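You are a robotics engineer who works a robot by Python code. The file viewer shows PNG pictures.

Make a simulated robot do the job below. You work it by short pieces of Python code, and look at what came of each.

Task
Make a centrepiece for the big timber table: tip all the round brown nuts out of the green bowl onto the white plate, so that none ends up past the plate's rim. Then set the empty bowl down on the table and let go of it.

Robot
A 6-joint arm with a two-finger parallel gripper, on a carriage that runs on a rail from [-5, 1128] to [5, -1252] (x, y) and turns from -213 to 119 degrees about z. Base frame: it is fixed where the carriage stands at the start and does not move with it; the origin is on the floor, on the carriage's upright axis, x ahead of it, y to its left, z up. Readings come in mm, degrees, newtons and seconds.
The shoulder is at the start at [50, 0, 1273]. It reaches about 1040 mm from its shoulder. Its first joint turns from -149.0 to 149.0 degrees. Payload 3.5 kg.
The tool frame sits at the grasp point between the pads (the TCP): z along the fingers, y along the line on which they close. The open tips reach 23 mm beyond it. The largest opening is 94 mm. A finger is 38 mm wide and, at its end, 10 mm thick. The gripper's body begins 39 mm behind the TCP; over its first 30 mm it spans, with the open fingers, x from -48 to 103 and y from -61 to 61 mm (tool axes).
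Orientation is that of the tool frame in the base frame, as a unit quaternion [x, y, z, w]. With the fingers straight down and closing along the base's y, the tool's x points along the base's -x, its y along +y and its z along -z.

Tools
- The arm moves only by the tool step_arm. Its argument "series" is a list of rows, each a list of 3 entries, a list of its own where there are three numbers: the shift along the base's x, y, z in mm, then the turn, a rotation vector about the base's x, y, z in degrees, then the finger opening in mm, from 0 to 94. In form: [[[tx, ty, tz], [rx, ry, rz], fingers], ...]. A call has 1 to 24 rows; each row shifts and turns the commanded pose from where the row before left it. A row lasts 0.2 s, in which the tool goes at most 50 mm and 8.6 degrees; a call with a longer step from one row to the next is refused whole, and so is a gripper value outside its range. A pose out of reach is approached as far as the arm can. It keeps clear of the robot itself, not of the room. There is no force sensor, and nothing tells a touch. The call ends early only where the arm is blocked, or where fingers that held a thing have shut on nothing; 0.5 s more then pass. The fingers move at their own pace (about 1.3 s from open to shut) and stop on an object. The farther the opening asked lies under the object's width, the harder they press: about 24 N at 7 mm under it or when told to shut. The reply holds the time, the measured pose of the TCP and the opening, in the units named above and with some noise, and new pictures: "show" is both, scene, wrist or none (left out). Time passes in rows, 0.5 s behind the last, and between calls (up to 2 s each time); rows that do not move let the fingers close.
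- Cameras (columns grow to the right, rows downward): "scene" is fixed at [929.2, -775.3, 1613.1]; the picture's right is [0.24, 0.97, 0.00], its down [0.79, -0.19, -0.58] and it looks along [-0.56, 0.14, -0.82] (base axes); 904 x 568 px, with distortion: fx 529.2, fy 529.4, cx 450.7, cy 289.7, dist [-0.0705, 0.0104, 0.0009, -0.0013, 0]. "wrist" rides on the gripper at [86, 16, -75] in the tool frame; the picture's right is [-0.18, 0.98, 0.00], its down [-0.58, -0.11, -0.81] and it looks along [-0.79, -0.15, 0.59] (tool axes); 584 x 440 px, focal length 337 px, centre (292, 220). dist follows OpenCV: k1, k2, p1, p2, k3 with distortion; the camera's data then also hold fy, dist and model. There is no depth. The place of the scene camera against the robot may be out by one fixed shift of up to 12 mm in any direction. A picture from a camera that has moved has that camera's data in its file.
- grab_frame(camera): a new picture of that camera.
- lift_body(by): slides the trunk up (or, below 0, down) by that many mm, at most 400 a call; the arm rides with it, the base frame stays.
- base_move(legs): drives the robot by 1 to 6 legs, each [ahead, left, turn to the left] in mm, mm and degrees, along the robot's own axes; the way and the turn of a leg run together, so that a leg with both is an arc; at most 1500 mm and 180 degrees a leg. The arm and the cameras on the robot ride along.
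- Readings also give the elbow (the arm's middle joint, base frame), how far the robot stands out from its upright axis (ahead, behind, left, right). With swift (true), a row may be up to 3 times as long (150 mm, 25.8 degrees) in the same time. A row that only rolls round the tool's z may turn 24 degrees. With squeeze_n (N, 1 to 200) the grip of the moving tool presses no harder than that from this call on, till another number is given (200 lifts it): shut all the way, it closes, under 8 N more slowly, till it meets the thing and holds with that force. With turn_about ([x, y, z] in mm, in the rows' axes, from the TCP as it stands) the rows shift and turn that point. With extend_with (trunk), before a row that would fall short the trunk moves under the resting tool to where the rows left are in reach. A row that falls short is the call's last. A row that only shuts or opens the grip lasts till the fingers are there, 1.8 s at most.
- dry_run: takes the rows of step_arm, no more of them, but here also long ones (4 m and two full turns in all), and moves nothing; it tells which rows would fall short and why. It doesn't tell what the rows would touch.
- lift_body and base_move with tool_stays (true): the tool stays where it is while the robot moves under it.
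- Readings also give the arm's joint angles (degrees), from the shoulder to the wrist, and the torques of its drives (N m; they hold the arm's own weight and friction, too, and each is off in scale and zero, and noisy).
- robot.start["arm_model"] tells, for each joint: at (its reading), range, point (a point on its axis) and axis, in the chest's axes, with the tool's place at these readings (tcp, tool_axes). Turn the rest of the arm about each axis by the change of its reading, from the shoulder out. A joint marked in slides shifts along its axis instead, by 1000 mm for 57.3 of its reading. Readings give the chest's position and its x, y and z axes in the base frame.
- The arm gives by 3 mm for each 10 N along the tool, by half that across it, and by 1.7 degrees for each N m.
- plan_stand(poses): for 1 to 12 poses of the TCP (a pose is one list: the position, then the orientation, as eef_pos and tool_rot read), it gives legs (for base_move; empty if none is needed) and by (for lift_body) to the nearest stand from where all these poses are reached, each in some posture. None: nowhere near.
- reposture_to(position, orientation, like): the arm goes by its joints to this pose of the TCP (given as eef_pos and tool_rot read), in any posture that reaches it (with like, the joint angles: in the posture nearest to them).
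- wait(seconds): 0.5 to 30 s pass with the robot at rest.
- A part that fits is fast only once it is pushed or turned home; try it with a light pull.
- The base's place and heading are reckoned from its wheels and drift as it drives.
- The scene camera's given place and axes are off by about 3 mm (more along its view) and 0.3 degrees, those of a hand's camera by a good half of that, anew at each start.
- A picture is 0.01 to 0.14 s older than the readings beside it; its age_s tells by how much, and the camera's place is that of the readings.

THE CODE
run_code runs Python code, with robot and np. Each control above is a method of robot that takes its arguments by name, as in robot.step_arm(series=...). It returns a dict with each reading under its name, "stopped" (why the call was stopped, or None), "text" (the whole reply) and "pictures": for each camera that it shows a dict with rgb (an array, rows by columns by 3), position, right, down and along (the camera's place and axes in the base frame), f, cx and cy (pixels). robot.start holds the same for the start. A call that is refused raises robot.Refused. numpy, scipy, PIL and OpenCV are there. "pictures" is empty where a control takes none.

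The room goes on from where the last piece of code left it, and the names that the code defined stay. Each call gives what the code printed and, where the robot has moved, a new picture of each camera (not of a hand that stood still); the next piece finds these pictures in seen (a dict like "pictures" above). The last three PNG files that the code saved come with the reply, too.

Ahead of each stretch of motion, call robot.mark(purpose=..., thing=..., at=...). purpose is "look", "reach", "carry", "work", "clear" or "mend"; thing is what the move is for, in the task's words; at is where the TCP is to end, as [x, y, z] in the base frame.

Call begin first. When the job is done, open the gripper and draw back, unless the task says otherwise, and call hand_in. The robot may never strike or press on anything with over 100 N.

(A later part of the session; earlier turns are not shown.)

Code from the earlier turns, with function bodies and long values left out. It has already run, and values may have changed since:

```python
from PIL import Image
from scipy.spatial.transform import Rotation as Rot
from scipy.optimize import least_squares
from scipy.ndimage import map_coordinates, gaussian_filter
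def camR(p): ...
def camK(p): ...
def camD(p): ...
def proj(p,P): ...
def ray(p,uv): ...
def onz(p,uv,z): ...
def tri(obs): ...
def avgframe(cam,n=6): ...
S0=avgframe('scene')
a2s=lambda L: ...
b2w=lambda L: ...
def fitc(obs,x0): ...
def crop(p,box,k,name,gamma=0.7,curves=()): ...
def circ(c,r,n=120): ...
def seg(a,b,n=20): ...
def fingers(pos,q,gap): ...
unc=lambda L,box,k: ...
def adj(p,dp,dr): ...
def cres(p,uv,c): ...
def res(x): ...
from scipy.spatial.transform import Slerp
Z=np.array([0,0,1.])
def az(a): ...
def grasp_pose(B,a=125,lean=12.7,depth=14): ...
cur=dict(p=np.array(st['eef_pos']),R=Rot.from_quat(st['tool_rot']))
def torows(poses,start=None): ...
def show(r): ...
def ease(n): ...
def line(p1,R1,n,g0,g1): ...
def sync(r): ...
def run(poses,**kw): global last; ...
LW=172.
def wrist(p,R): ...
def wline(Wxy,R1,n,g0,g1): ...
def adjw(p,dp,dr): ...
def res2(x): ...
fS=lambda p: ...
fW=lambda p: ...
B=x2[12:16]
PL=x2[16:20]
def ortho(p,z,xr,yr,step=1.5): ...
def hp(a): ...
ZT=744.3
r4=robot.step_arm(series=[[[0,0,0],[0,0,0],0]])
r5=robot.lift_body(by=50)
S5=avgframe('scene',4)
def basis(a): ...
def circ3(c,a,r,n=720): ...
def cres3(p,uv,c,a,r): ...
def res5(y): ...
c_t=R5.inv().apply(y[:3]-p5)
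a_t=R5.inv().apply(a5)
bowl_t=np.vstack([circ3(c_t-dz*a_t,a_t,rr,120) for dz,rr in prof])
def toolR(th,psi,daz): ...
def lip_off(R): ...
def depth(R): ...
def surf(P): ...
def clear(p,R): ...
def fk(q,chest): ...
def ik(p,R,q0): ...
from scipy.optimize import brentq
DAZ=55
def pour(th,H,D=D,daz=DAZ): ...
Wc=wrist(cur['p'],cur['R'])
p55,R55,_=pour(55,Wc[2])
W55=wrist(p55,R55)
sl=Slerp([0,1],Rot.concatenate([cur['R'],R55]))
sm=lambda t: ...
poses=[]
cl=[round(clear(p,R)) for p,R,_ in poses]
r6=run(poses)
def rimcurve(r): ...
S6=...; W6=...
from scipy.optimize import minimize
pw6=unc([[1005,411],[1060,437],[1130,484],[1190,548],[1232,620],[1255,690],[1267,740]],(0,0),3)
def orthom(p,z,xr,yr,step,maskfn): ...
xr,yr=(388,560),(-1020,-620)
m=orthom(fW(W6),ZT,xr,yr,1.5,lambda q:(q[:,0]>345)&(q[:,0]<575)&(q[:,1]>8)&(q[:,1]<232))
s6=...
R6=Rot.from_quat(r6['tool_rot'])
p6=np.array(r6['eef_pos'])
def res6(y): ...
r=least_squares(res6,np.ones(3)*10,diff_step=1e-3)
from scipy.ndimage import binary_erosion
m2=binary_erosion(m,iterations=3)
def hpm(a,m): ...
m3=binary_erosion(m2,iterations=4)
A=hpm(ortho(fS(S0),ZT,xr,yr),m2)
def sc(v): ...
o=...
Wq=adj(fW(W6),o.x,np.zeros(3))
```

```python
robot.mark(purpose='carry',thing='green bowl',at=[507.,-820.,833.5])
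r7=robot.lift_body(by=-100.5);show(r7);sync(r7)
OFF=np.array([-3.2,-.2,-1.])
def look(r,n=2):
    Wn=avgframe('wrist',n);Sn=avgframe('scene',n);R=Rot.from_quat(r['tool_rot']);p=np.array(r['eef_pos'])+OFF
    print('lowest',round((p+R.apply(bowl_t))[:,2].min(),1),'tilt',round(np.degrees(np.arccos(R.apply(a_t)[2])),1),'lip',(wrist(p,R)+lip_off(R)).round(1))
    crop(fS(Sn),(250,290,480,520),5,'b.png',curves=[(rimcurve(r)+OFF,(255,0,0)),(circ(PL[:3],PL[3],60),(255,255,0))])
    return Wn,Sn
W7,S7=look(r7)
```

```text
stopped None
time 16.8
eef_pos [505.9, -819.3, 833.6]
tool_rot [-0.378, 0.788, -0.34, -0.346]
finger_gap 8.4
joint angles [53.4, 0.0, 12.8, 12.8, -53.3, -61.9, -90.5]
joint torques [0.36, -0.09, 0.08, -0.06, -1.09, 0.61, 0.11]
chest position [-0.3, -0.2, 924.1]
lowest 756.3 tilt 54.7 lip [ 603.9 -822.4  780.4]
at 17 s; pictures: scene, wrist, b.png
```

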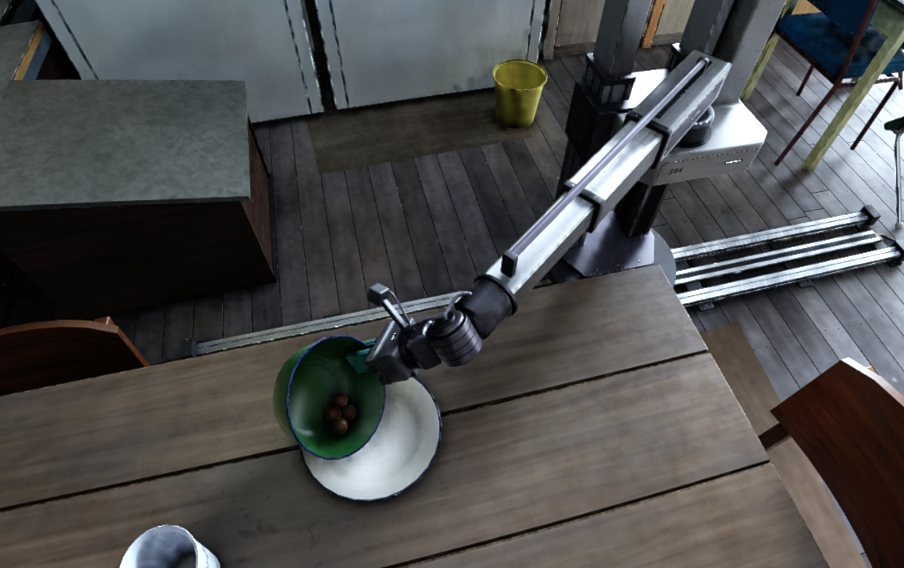

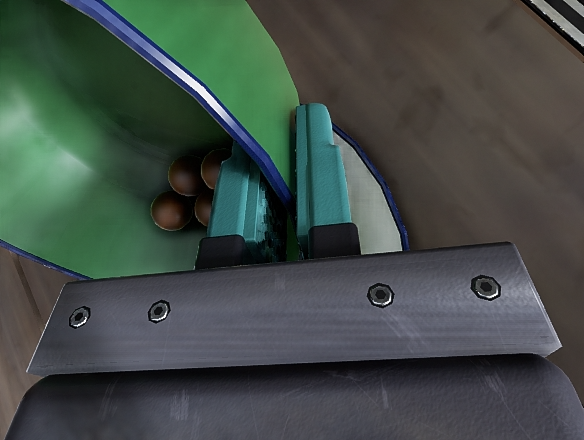

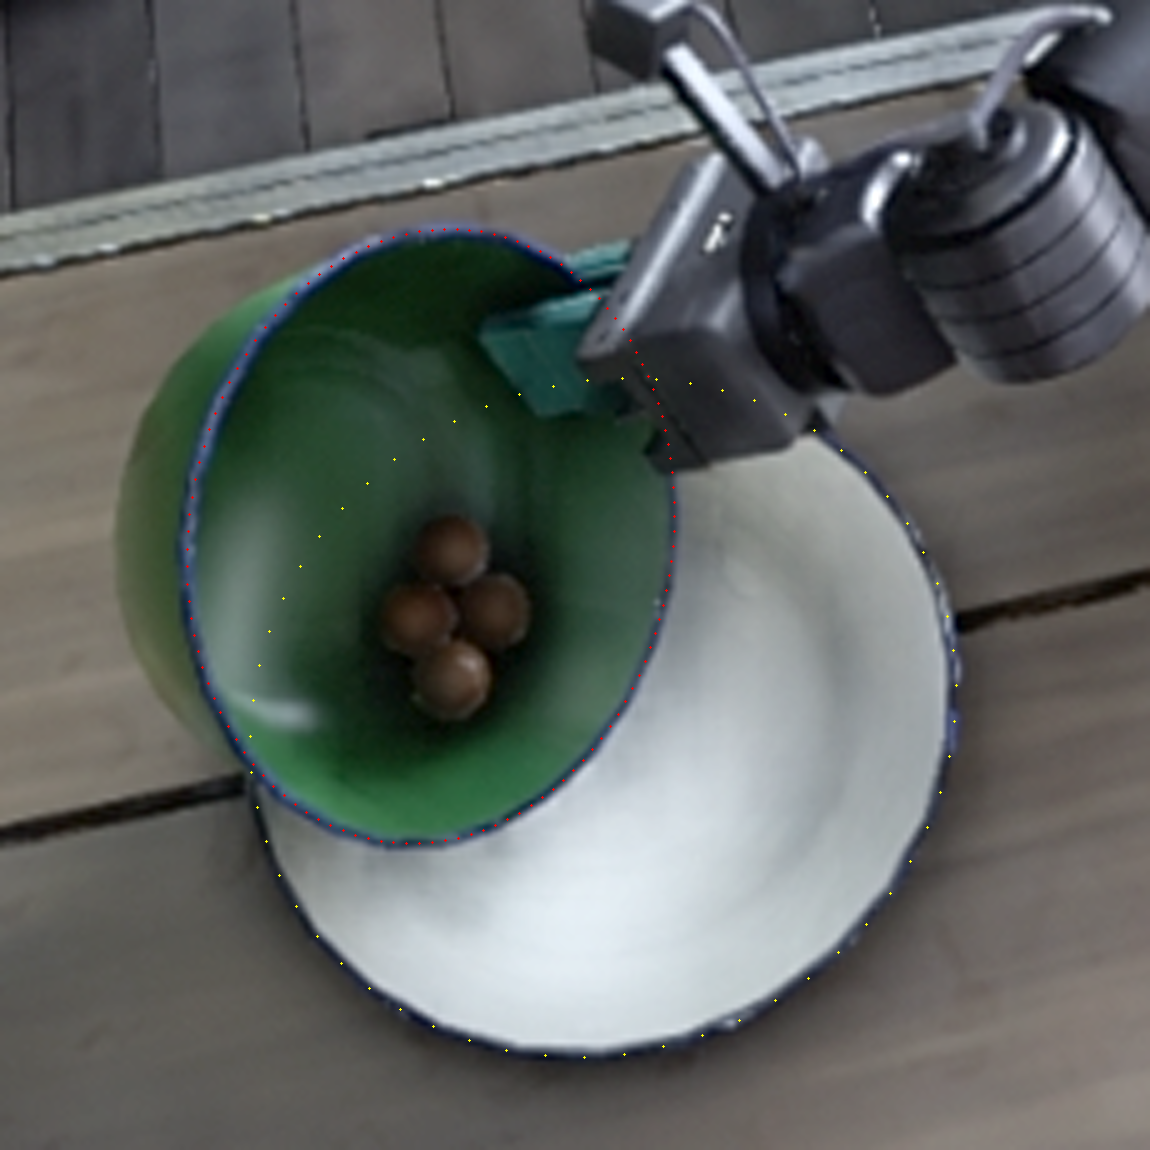

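```python
Wc=wrist(cur['p'],cur['R']);H=Wc[2];Dn=depth(cur['R']);print(H,Dn)
def pourposes(ths,blend=0):
    out=[]
    for i,th in enumerate(ths):
        p,R,psi=pour(th,H,D=Dn);k=min(1,(i+1)/blend) if blend else 1
        out.append((p-k*np.r_[OFF[:2],0],R,0))
    return out
w=np.r_[.5,1,np.linspace(1.4,.35,22)];ths=54.7+np.cumsum(w)/w.sum()*(75.5-54.7)
poses=pourposes(ths,8);cl=[round(clear(p+OFF,R),1) for p,R,_ in poses];print(np.array(cl))
assert min(cl)>3
robot.mark(purpose='work',thing='nuts from the green bowl onto the white plate',at=[float(v) for v in poses[-1][0]])
r8=run(poses)
if r8: W8,S8=look(r8)
```

```text
924.5819445445302 167.323480636512
[5.3 5.3 5.3 5.3 5.3 5.3 5.3 5.3 5.3 5.3 5.3 5.3 5.3 5.3 5.3 5.1 4.9 4.7 4.5 4.4 4.3 4.1 4.1 4.2]
stopped None
time 21.9
eef_pos [508.4, -826.3, 871.2]
tool_rot [-0.54, 0.604, -0.264, -0.523]
finger_gap 8.4
joint angles [52.4, 0.0, 12.9, 12.9, -69.0, -60.7, -115.7]
joint torques [-0.27, -0.08, -0.14, 0.05, -1.32, 0.25, 0.13]
chest position [-0.3, -0.2, 924.5]
err [ 1.1 -0.9  0.7] [0.01 0.19 0.44]
lowest 756.7 tilt 75.6 lip [ 598.1 -836.5  759.6]
at 23 s; pictures: scene, wrist, b.png
```

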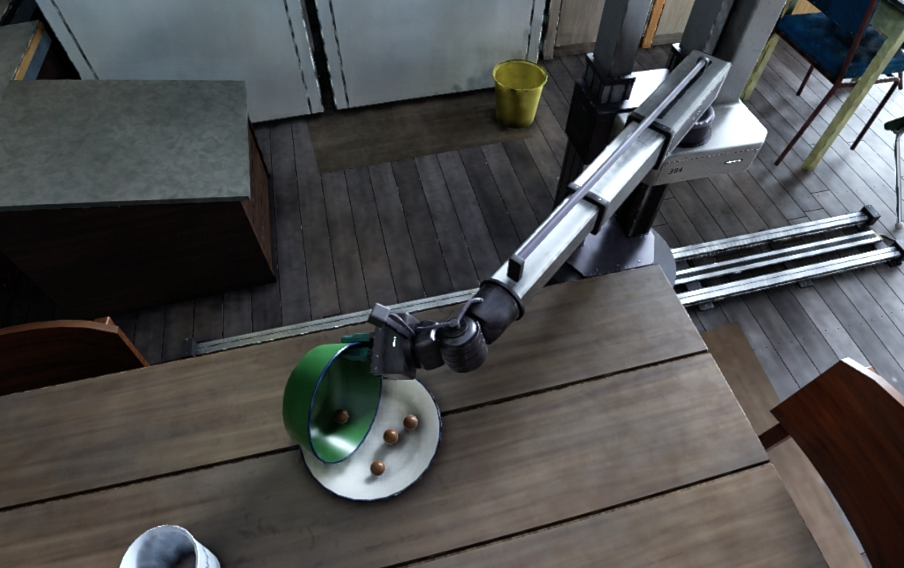

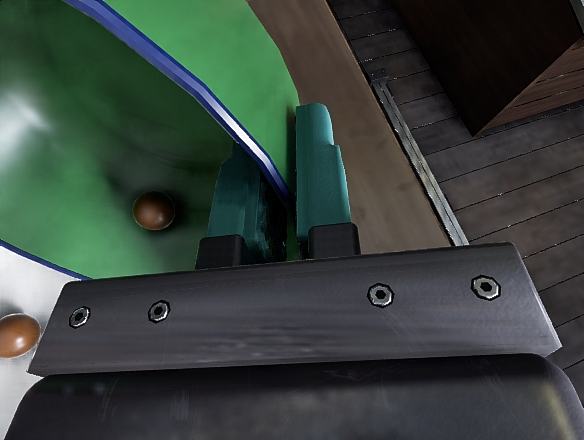

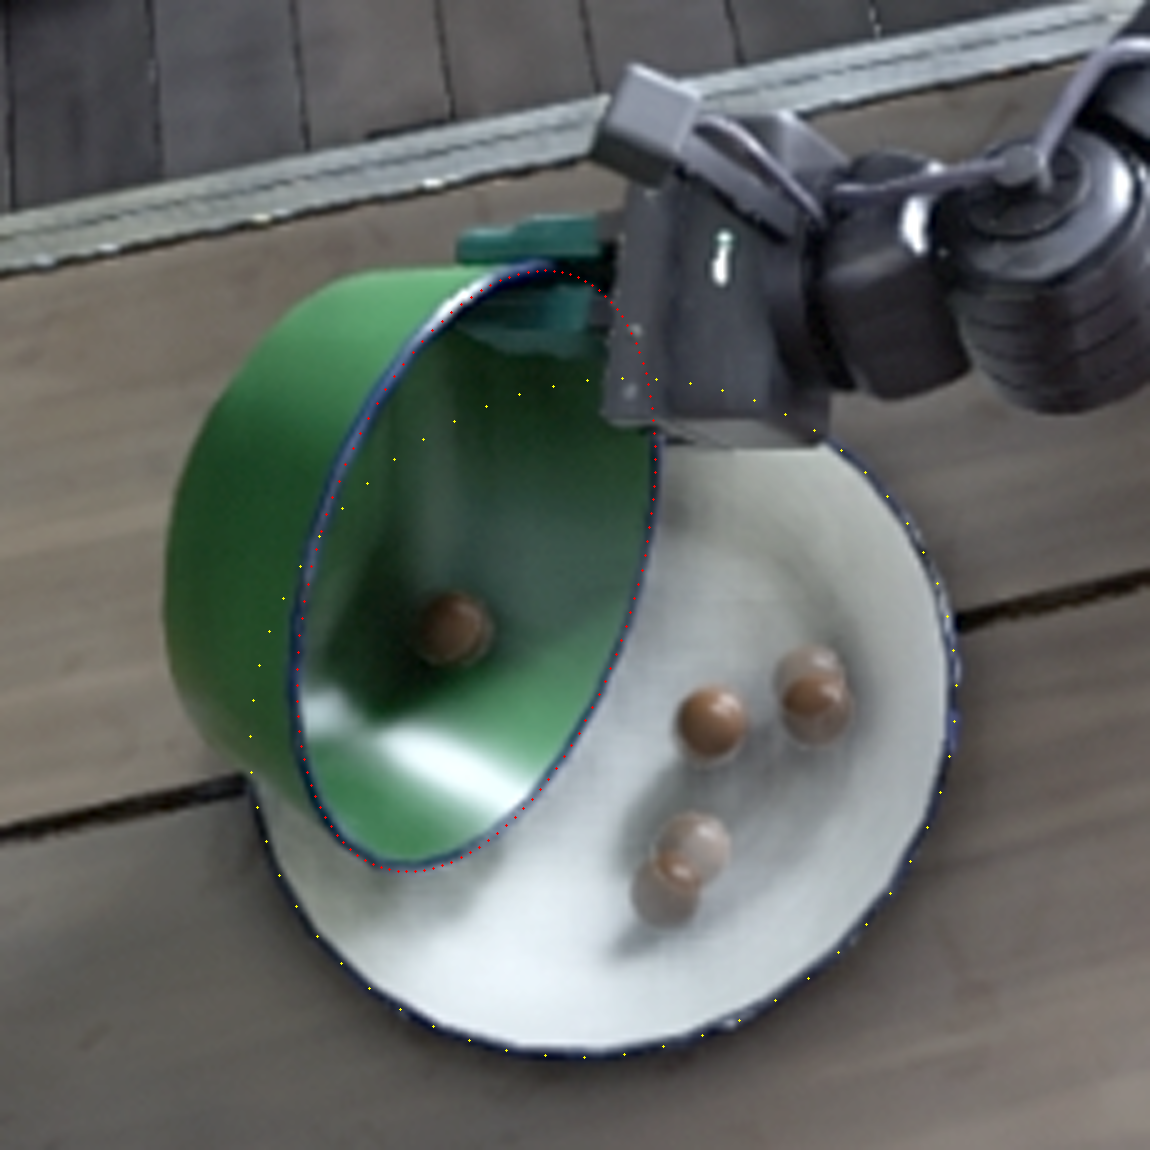

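```python
poses=pourposes(np.linspace(75.5,81.5,15)[1:]);print([round(float(clear(p+OFF,R)),1) for p,R,_ in poses])
robot.mark(purpose='work',thing='nuts from the green bowl onto the white plate',at=[float(v) for v in poses[-1][0]])
r9=run(poses)
if r9: W9,S9=look(r9,1)
```

```text
[4.3, 4.4, 4.5, 4.7, 5.1, 5.3, 5.3, 5.3, 5.3, 5.3, 5.3, 5.3, 5.3, 5.3]
stopped None
time 26.3
eef_pos [517.0, -819.3, 883.5]
tool_rot [0.563, -0.552, 0.233, 0.569]
finger_gap 8.4
joint angles [51.4, 0.0, 12.9, 12.9, -73.9, -61.7, -121.2]
joint torques [0.24, -0.11, 0.06, -0.11, -1.36, 0.27, 0.15]
chest position [-0.3, -0.2, 924.5]
err [ 0.7 -0.2  0.5] [ 0.1  -0.02  0.57]
lowest 756.8 tilt 81.4 lip [ 598.  -835.3  758.3]
at 27 s; pictures: scene, wrist, b.png
```

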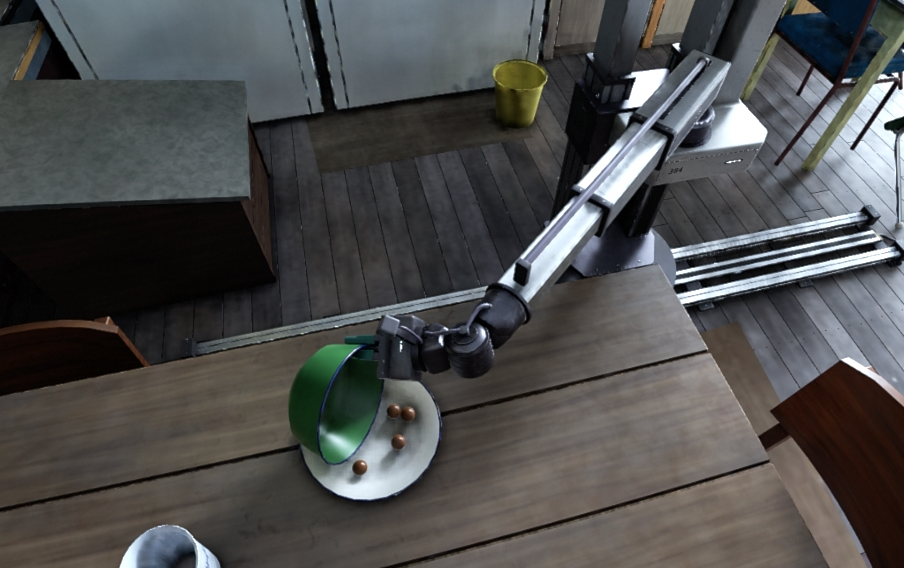

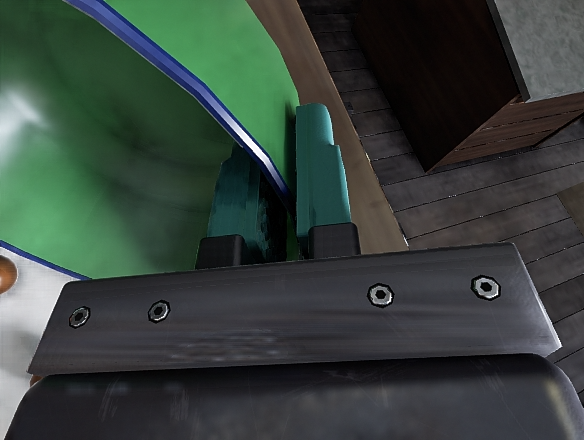

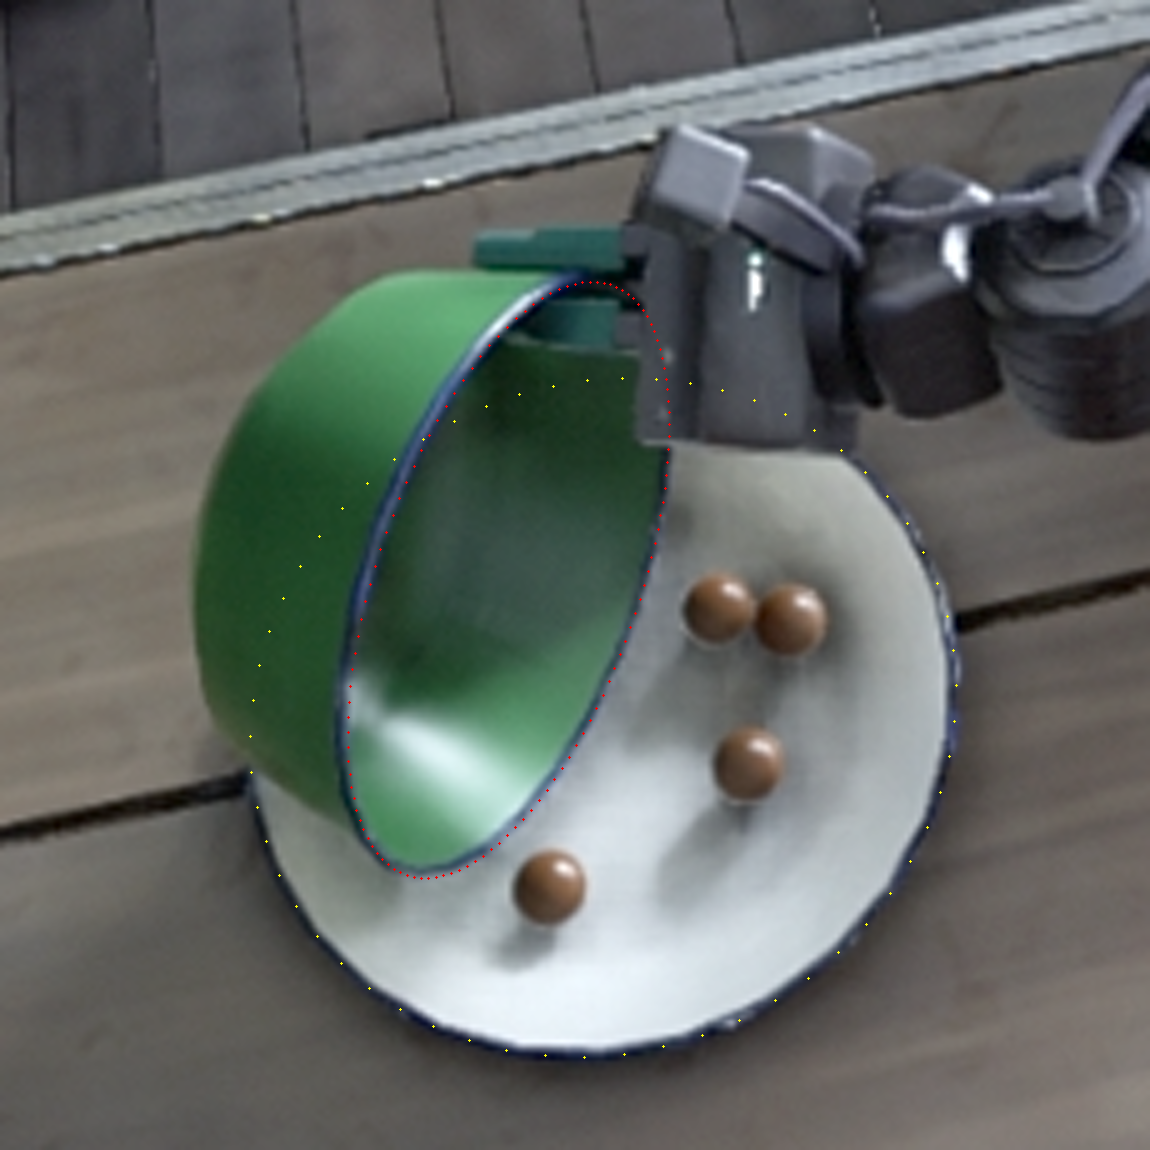

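```python
R4=Rot.from_quat(r4['tool_rot']);p4=np.array(r4['eef_pos']);W4p=wrist(p4,R4)
def back(p0,R0_,n=18):
    Wc=wrist(p0,R0_);We=np.r_[W4p[:2],Wc[2]];sl=Slerp([0,1],Rot.concatenate([R0_,R4]));out=[]
    for t in np.arange(1,n+1)/n:
        R=sl(sm(t));out.append((Wc+(We-Wc)*sm(t/.95)+LW*R.apply(Z),R,0))
    return out
ps_=back(cur['p']+80*Z,cur['R'])
print([round(clear(p,R)) for p,R,_ in ps_],[round((p+R.apply(bowl_t))[:,2].min()) for p,R,_ in ps_])
rows=torows(ps_,(cur['p']+80*Z,cur['R']));mr=max(np.linalg.norm(r[1]) for r in rows);print(mr,max(np.linalg.norm(r[0]) for r in rows))
assert min(clear(p,R) for p,R,_ in ps_)>15 and mr<8.5
robot.mark(purpose='carry',thing='empty green bowl',at=[float(v) for v in p4])
r10=robot.lift_body(by=80);sync(r10);assert not r10['stopped']
r11=run(back(cur['p'],cur['R']))
if r11:
    W11=avgframe('wrist',2);S11=avgframe('scene',2)
    crop(fW(W11),(0,0,584,300),3,'a.png',curves=[(rimcurve(r11),(255,0,0))])
    crop(fS(S11),(280,270,620,510),4,'b.png',curves=[(rimcurve(r11),(255,0,0))])
```

```text
[85, 82, 77, 68, 55, 39, 24, 15, 17, 22, 18, 17, 17, 19, 23, 26, 28, 29] [836, 833, 828, 819, 808, 798, 788, 780, 773, 767, 763, 761, 762, 764, 767, 770, 772, 773]
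7.408782035576455 33.84764277104825
stopped None
time 32.2
eef_pos [496.8, -464.6, 837.7]
tool_rot [-0.343, 0.933, -0.102, 0.036]
finger_gap 8.4
joint angles [45.8, 0.0, 5.9, 5.9, -1.0, -77.5, -86.0]
joint torques [0.33, -0.11, -0.03, 0.11, -0.12, 0.47, -0.05]
chest position [-0.1, 0.9, 1006.4]
err [-0.7 -0.7 -0.4] [0.34 0.38 0.1 ]
at 32 s; pictures: scene, wrist, a.png, b.png
```

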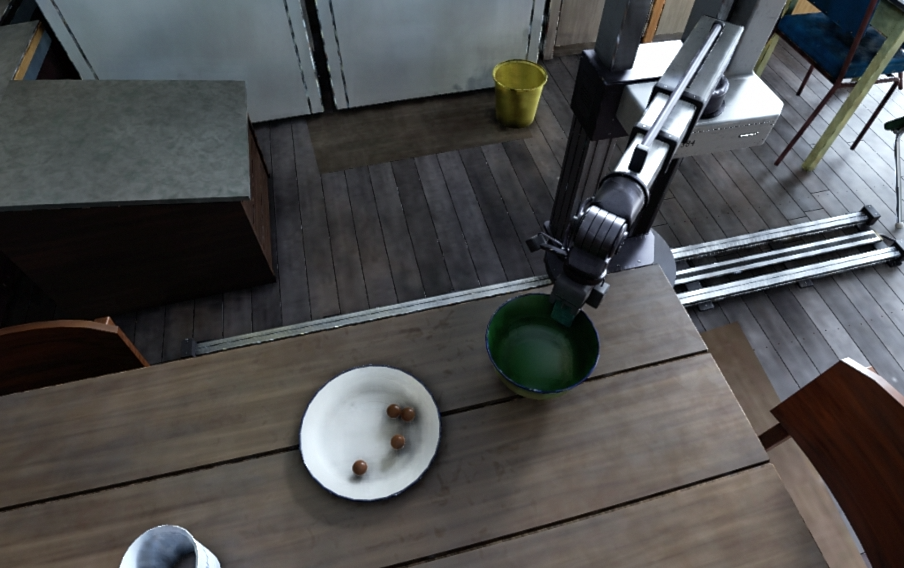

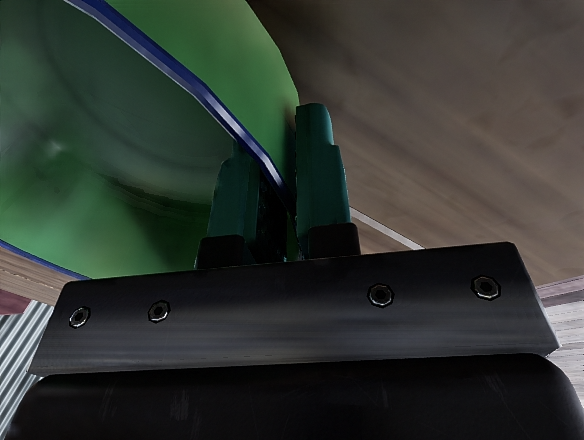

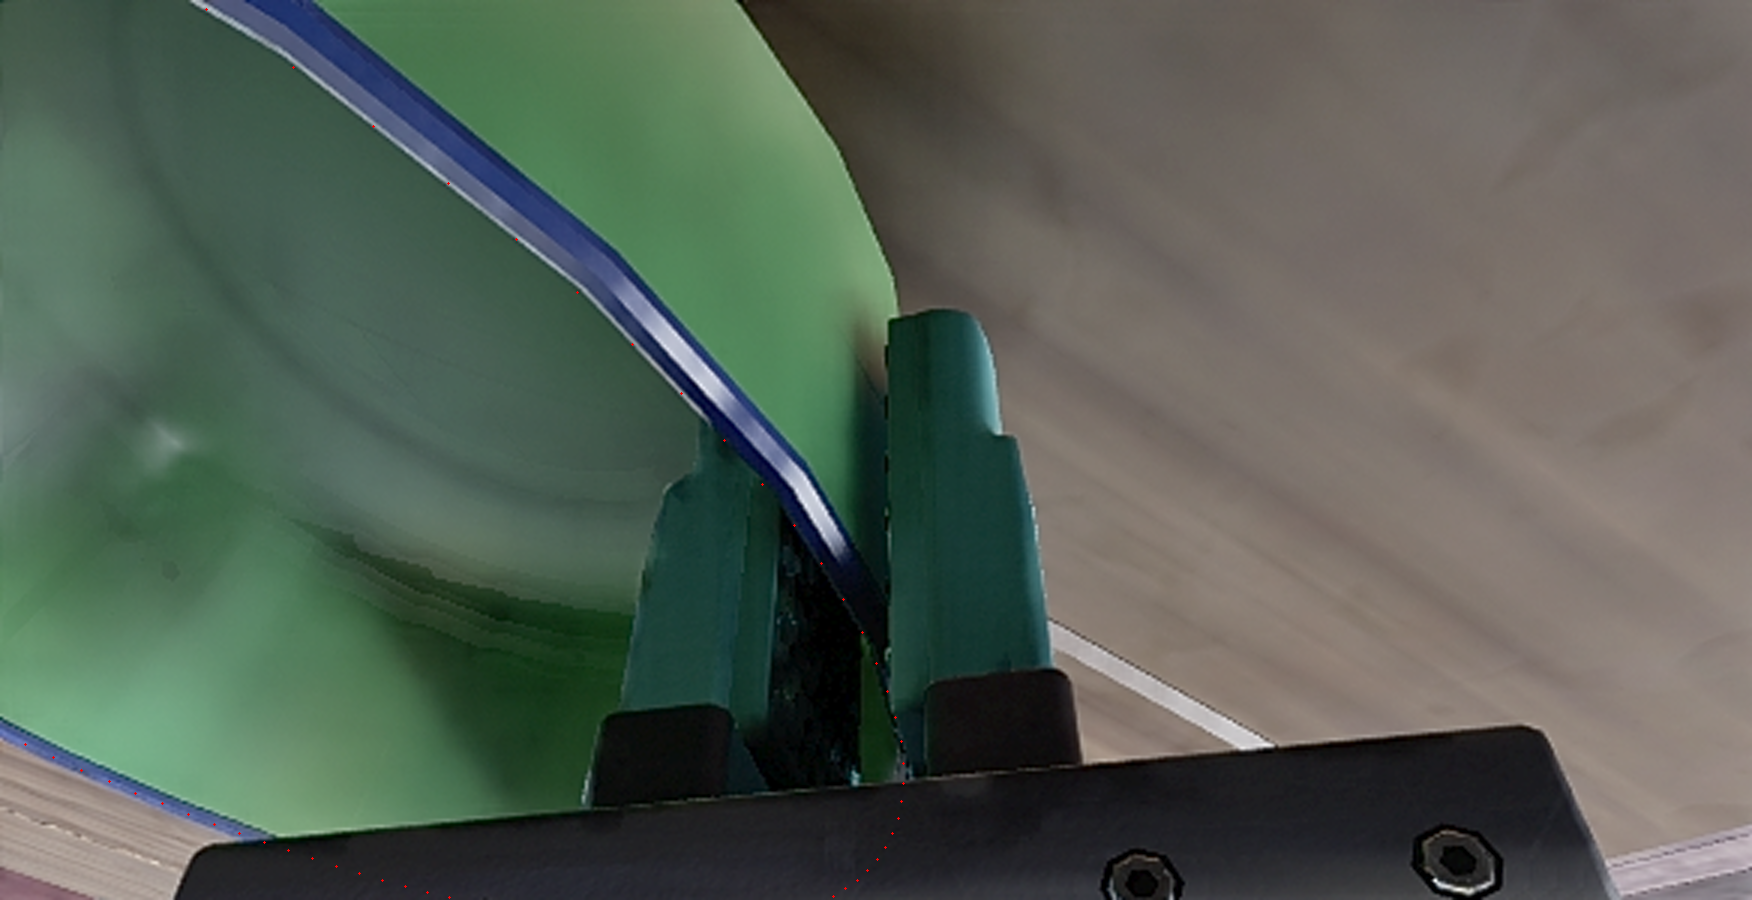

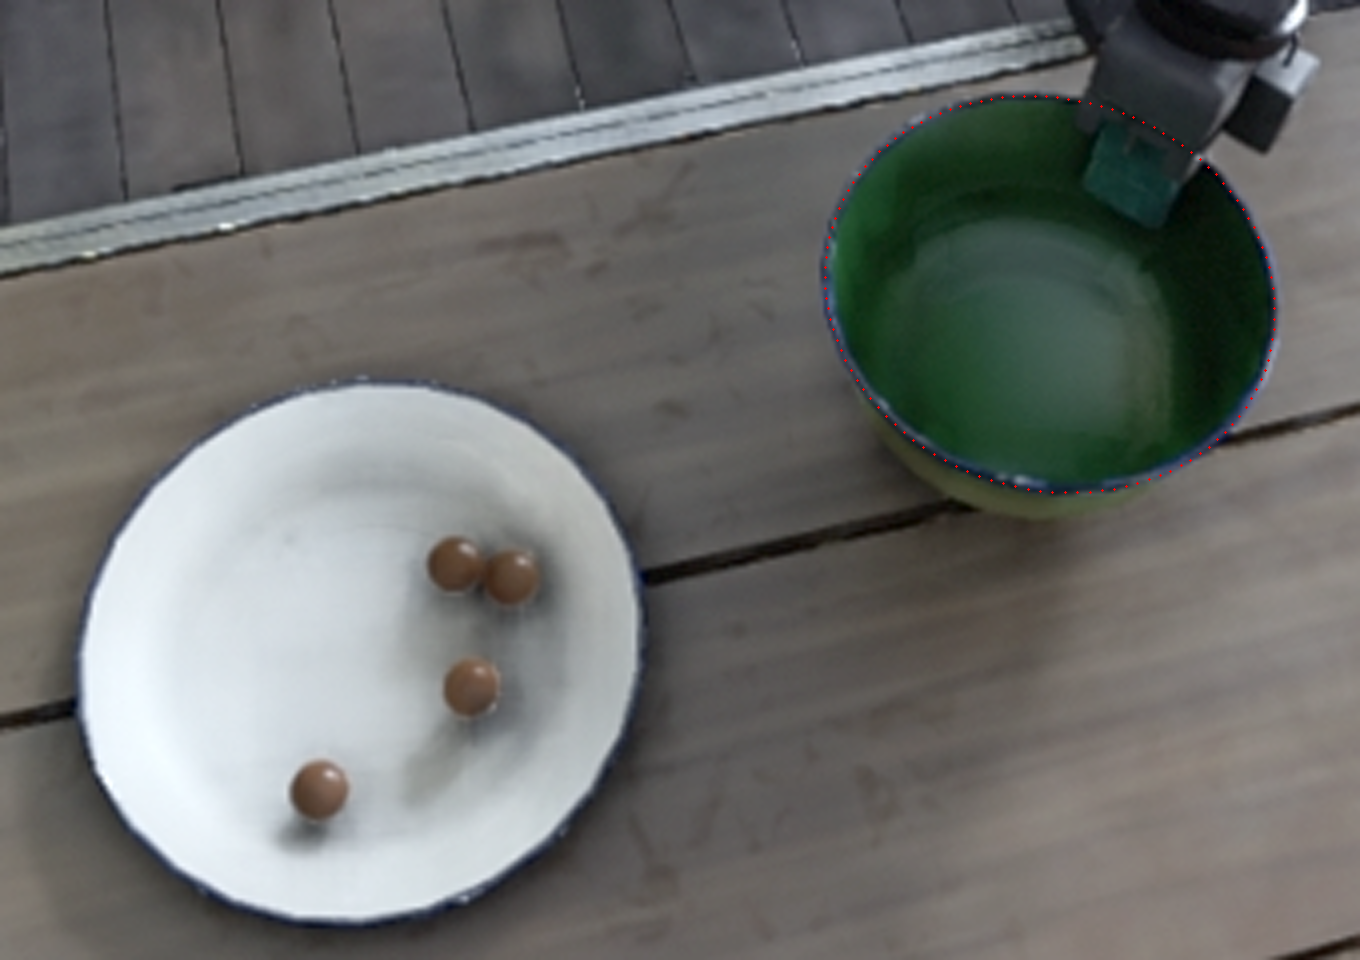

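```python
robot.mark(purpose='carry',thing='empty green bowl',at=[496.8,-464.6,808.2])
r12=robot.lift_body(by=-29.5);show(r12);sync(r12)
```

```text
stopped None
time 33.2
eef_pos [496.9, -462.3, 808.0]
tool_rot [-0.344, 0.932, -0.107, 0.037]
finger_gap 8.4
joint angles [45.7, 0.0, 5.9, 5.9, -1.2, -77.1, -86.0]
joint torques [0.3, -0.09, -0.59, -0.38, 0.14, 0.05, -0.01]
chest position [-1.1, 0.2, 975.8]
at 33 s; pictures: scene, wrist
```

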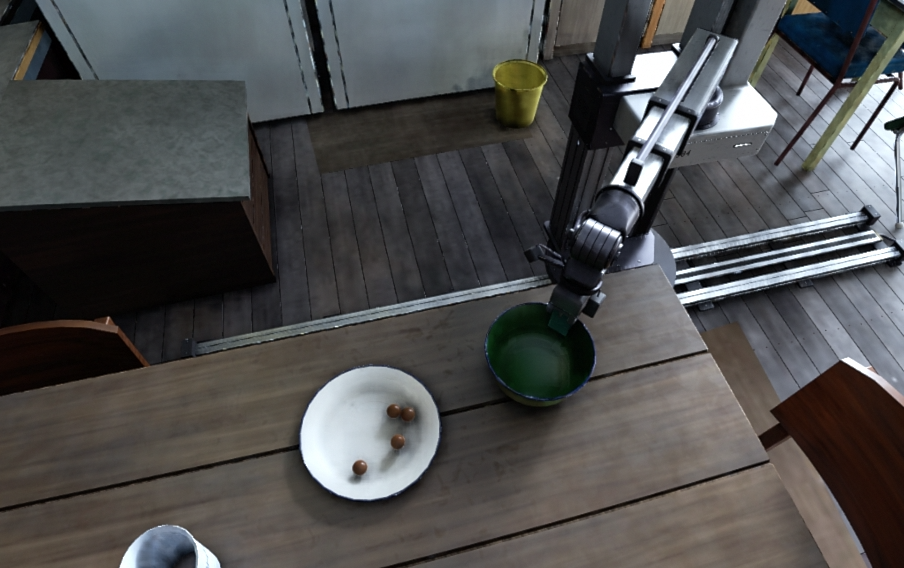

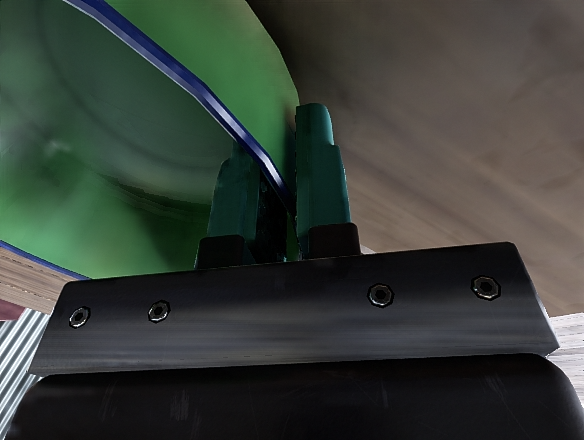

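```python
robot.mark(purpose='clear',thing='empty green bowl',at=[496.9,-462.3,958.])
r13=robot.step_arm(series=[[[0,0,0],[0,0,0],60]]);print(r13['finger_gap'],r13['stopped'])
assert r13['finger_gap']>50
r14=robot.lift_body(by=150);show(r14)
S14=avgframe('scene',3)
crop(fS(S14),(280,270,620,510),4,'b.png',curves=[(circ(B[:3],B[3],60),(255,0,0)),(circ(PL[:3],PL[3],60),(255,255,0))])
print('nuts from plate centre',np.linalg.norm(onz(fS(S14),[[393.5,411],[408,414],[397.5,441.5],[359.5,467]],762)[:,:2]-PL[:2],axis=1).round(0),'rim',PL[3].round(0))
```

```text
59.6 None
stopped None
time 36.4
eef_pos [496.9, -463.3, 958.5]
tool_rot [-0.342, 0.933, -0.104, 0.037]
finger_gap 59.6
joint angles [45.8, 0.0, 5.9, 5.9, -1.0, -77.2, -86.0]
joint torques [-0.02, -0.09, -0.25, -0.19, -0.03, 0.22, -0.03]
chest position [-0.0, -0.0, 1127.7]
nuts from plate centre [48. 66. 51. 65.] rim 116.0
at 36 s; pictures: scene, wrist, b.png
```

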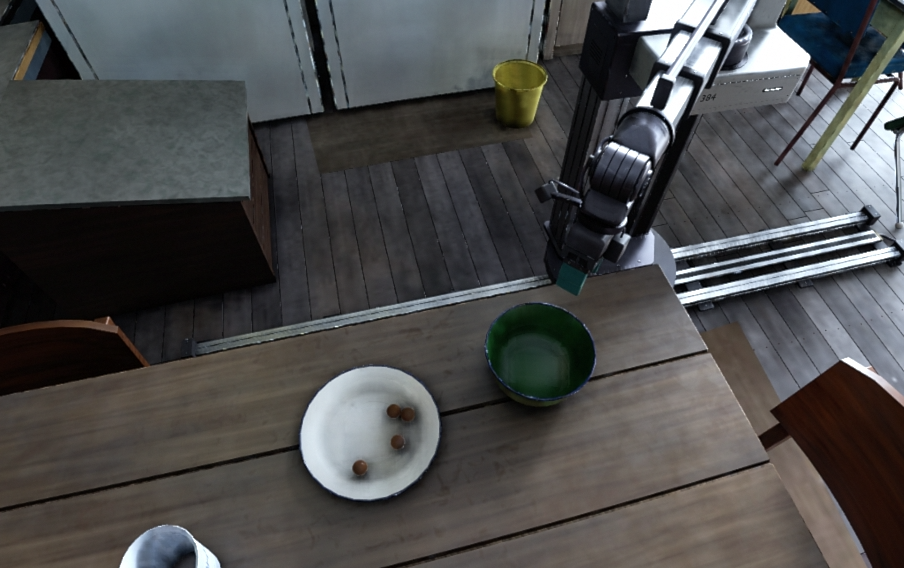

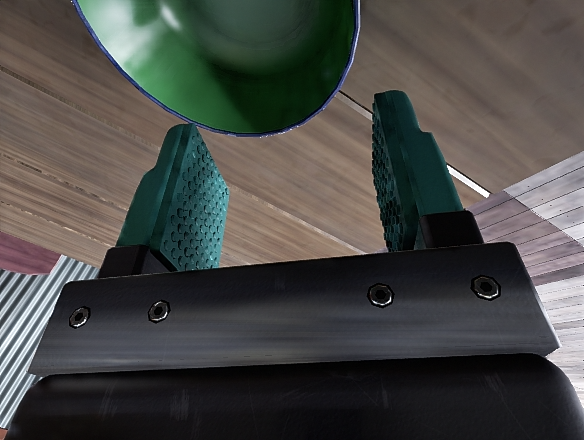

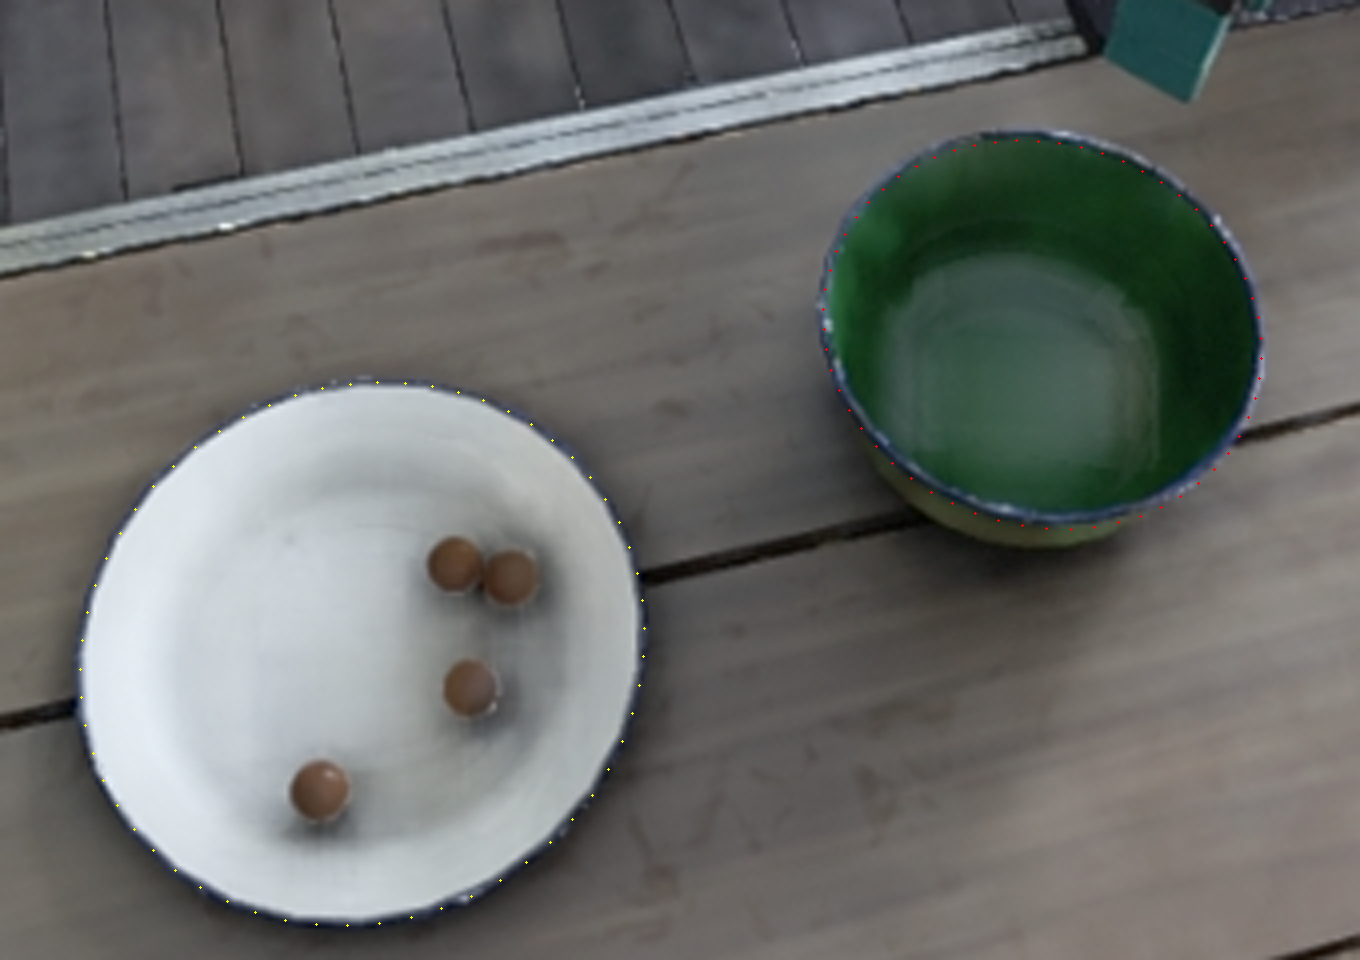

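Request:
hand_in()

```text
Handed in.
```

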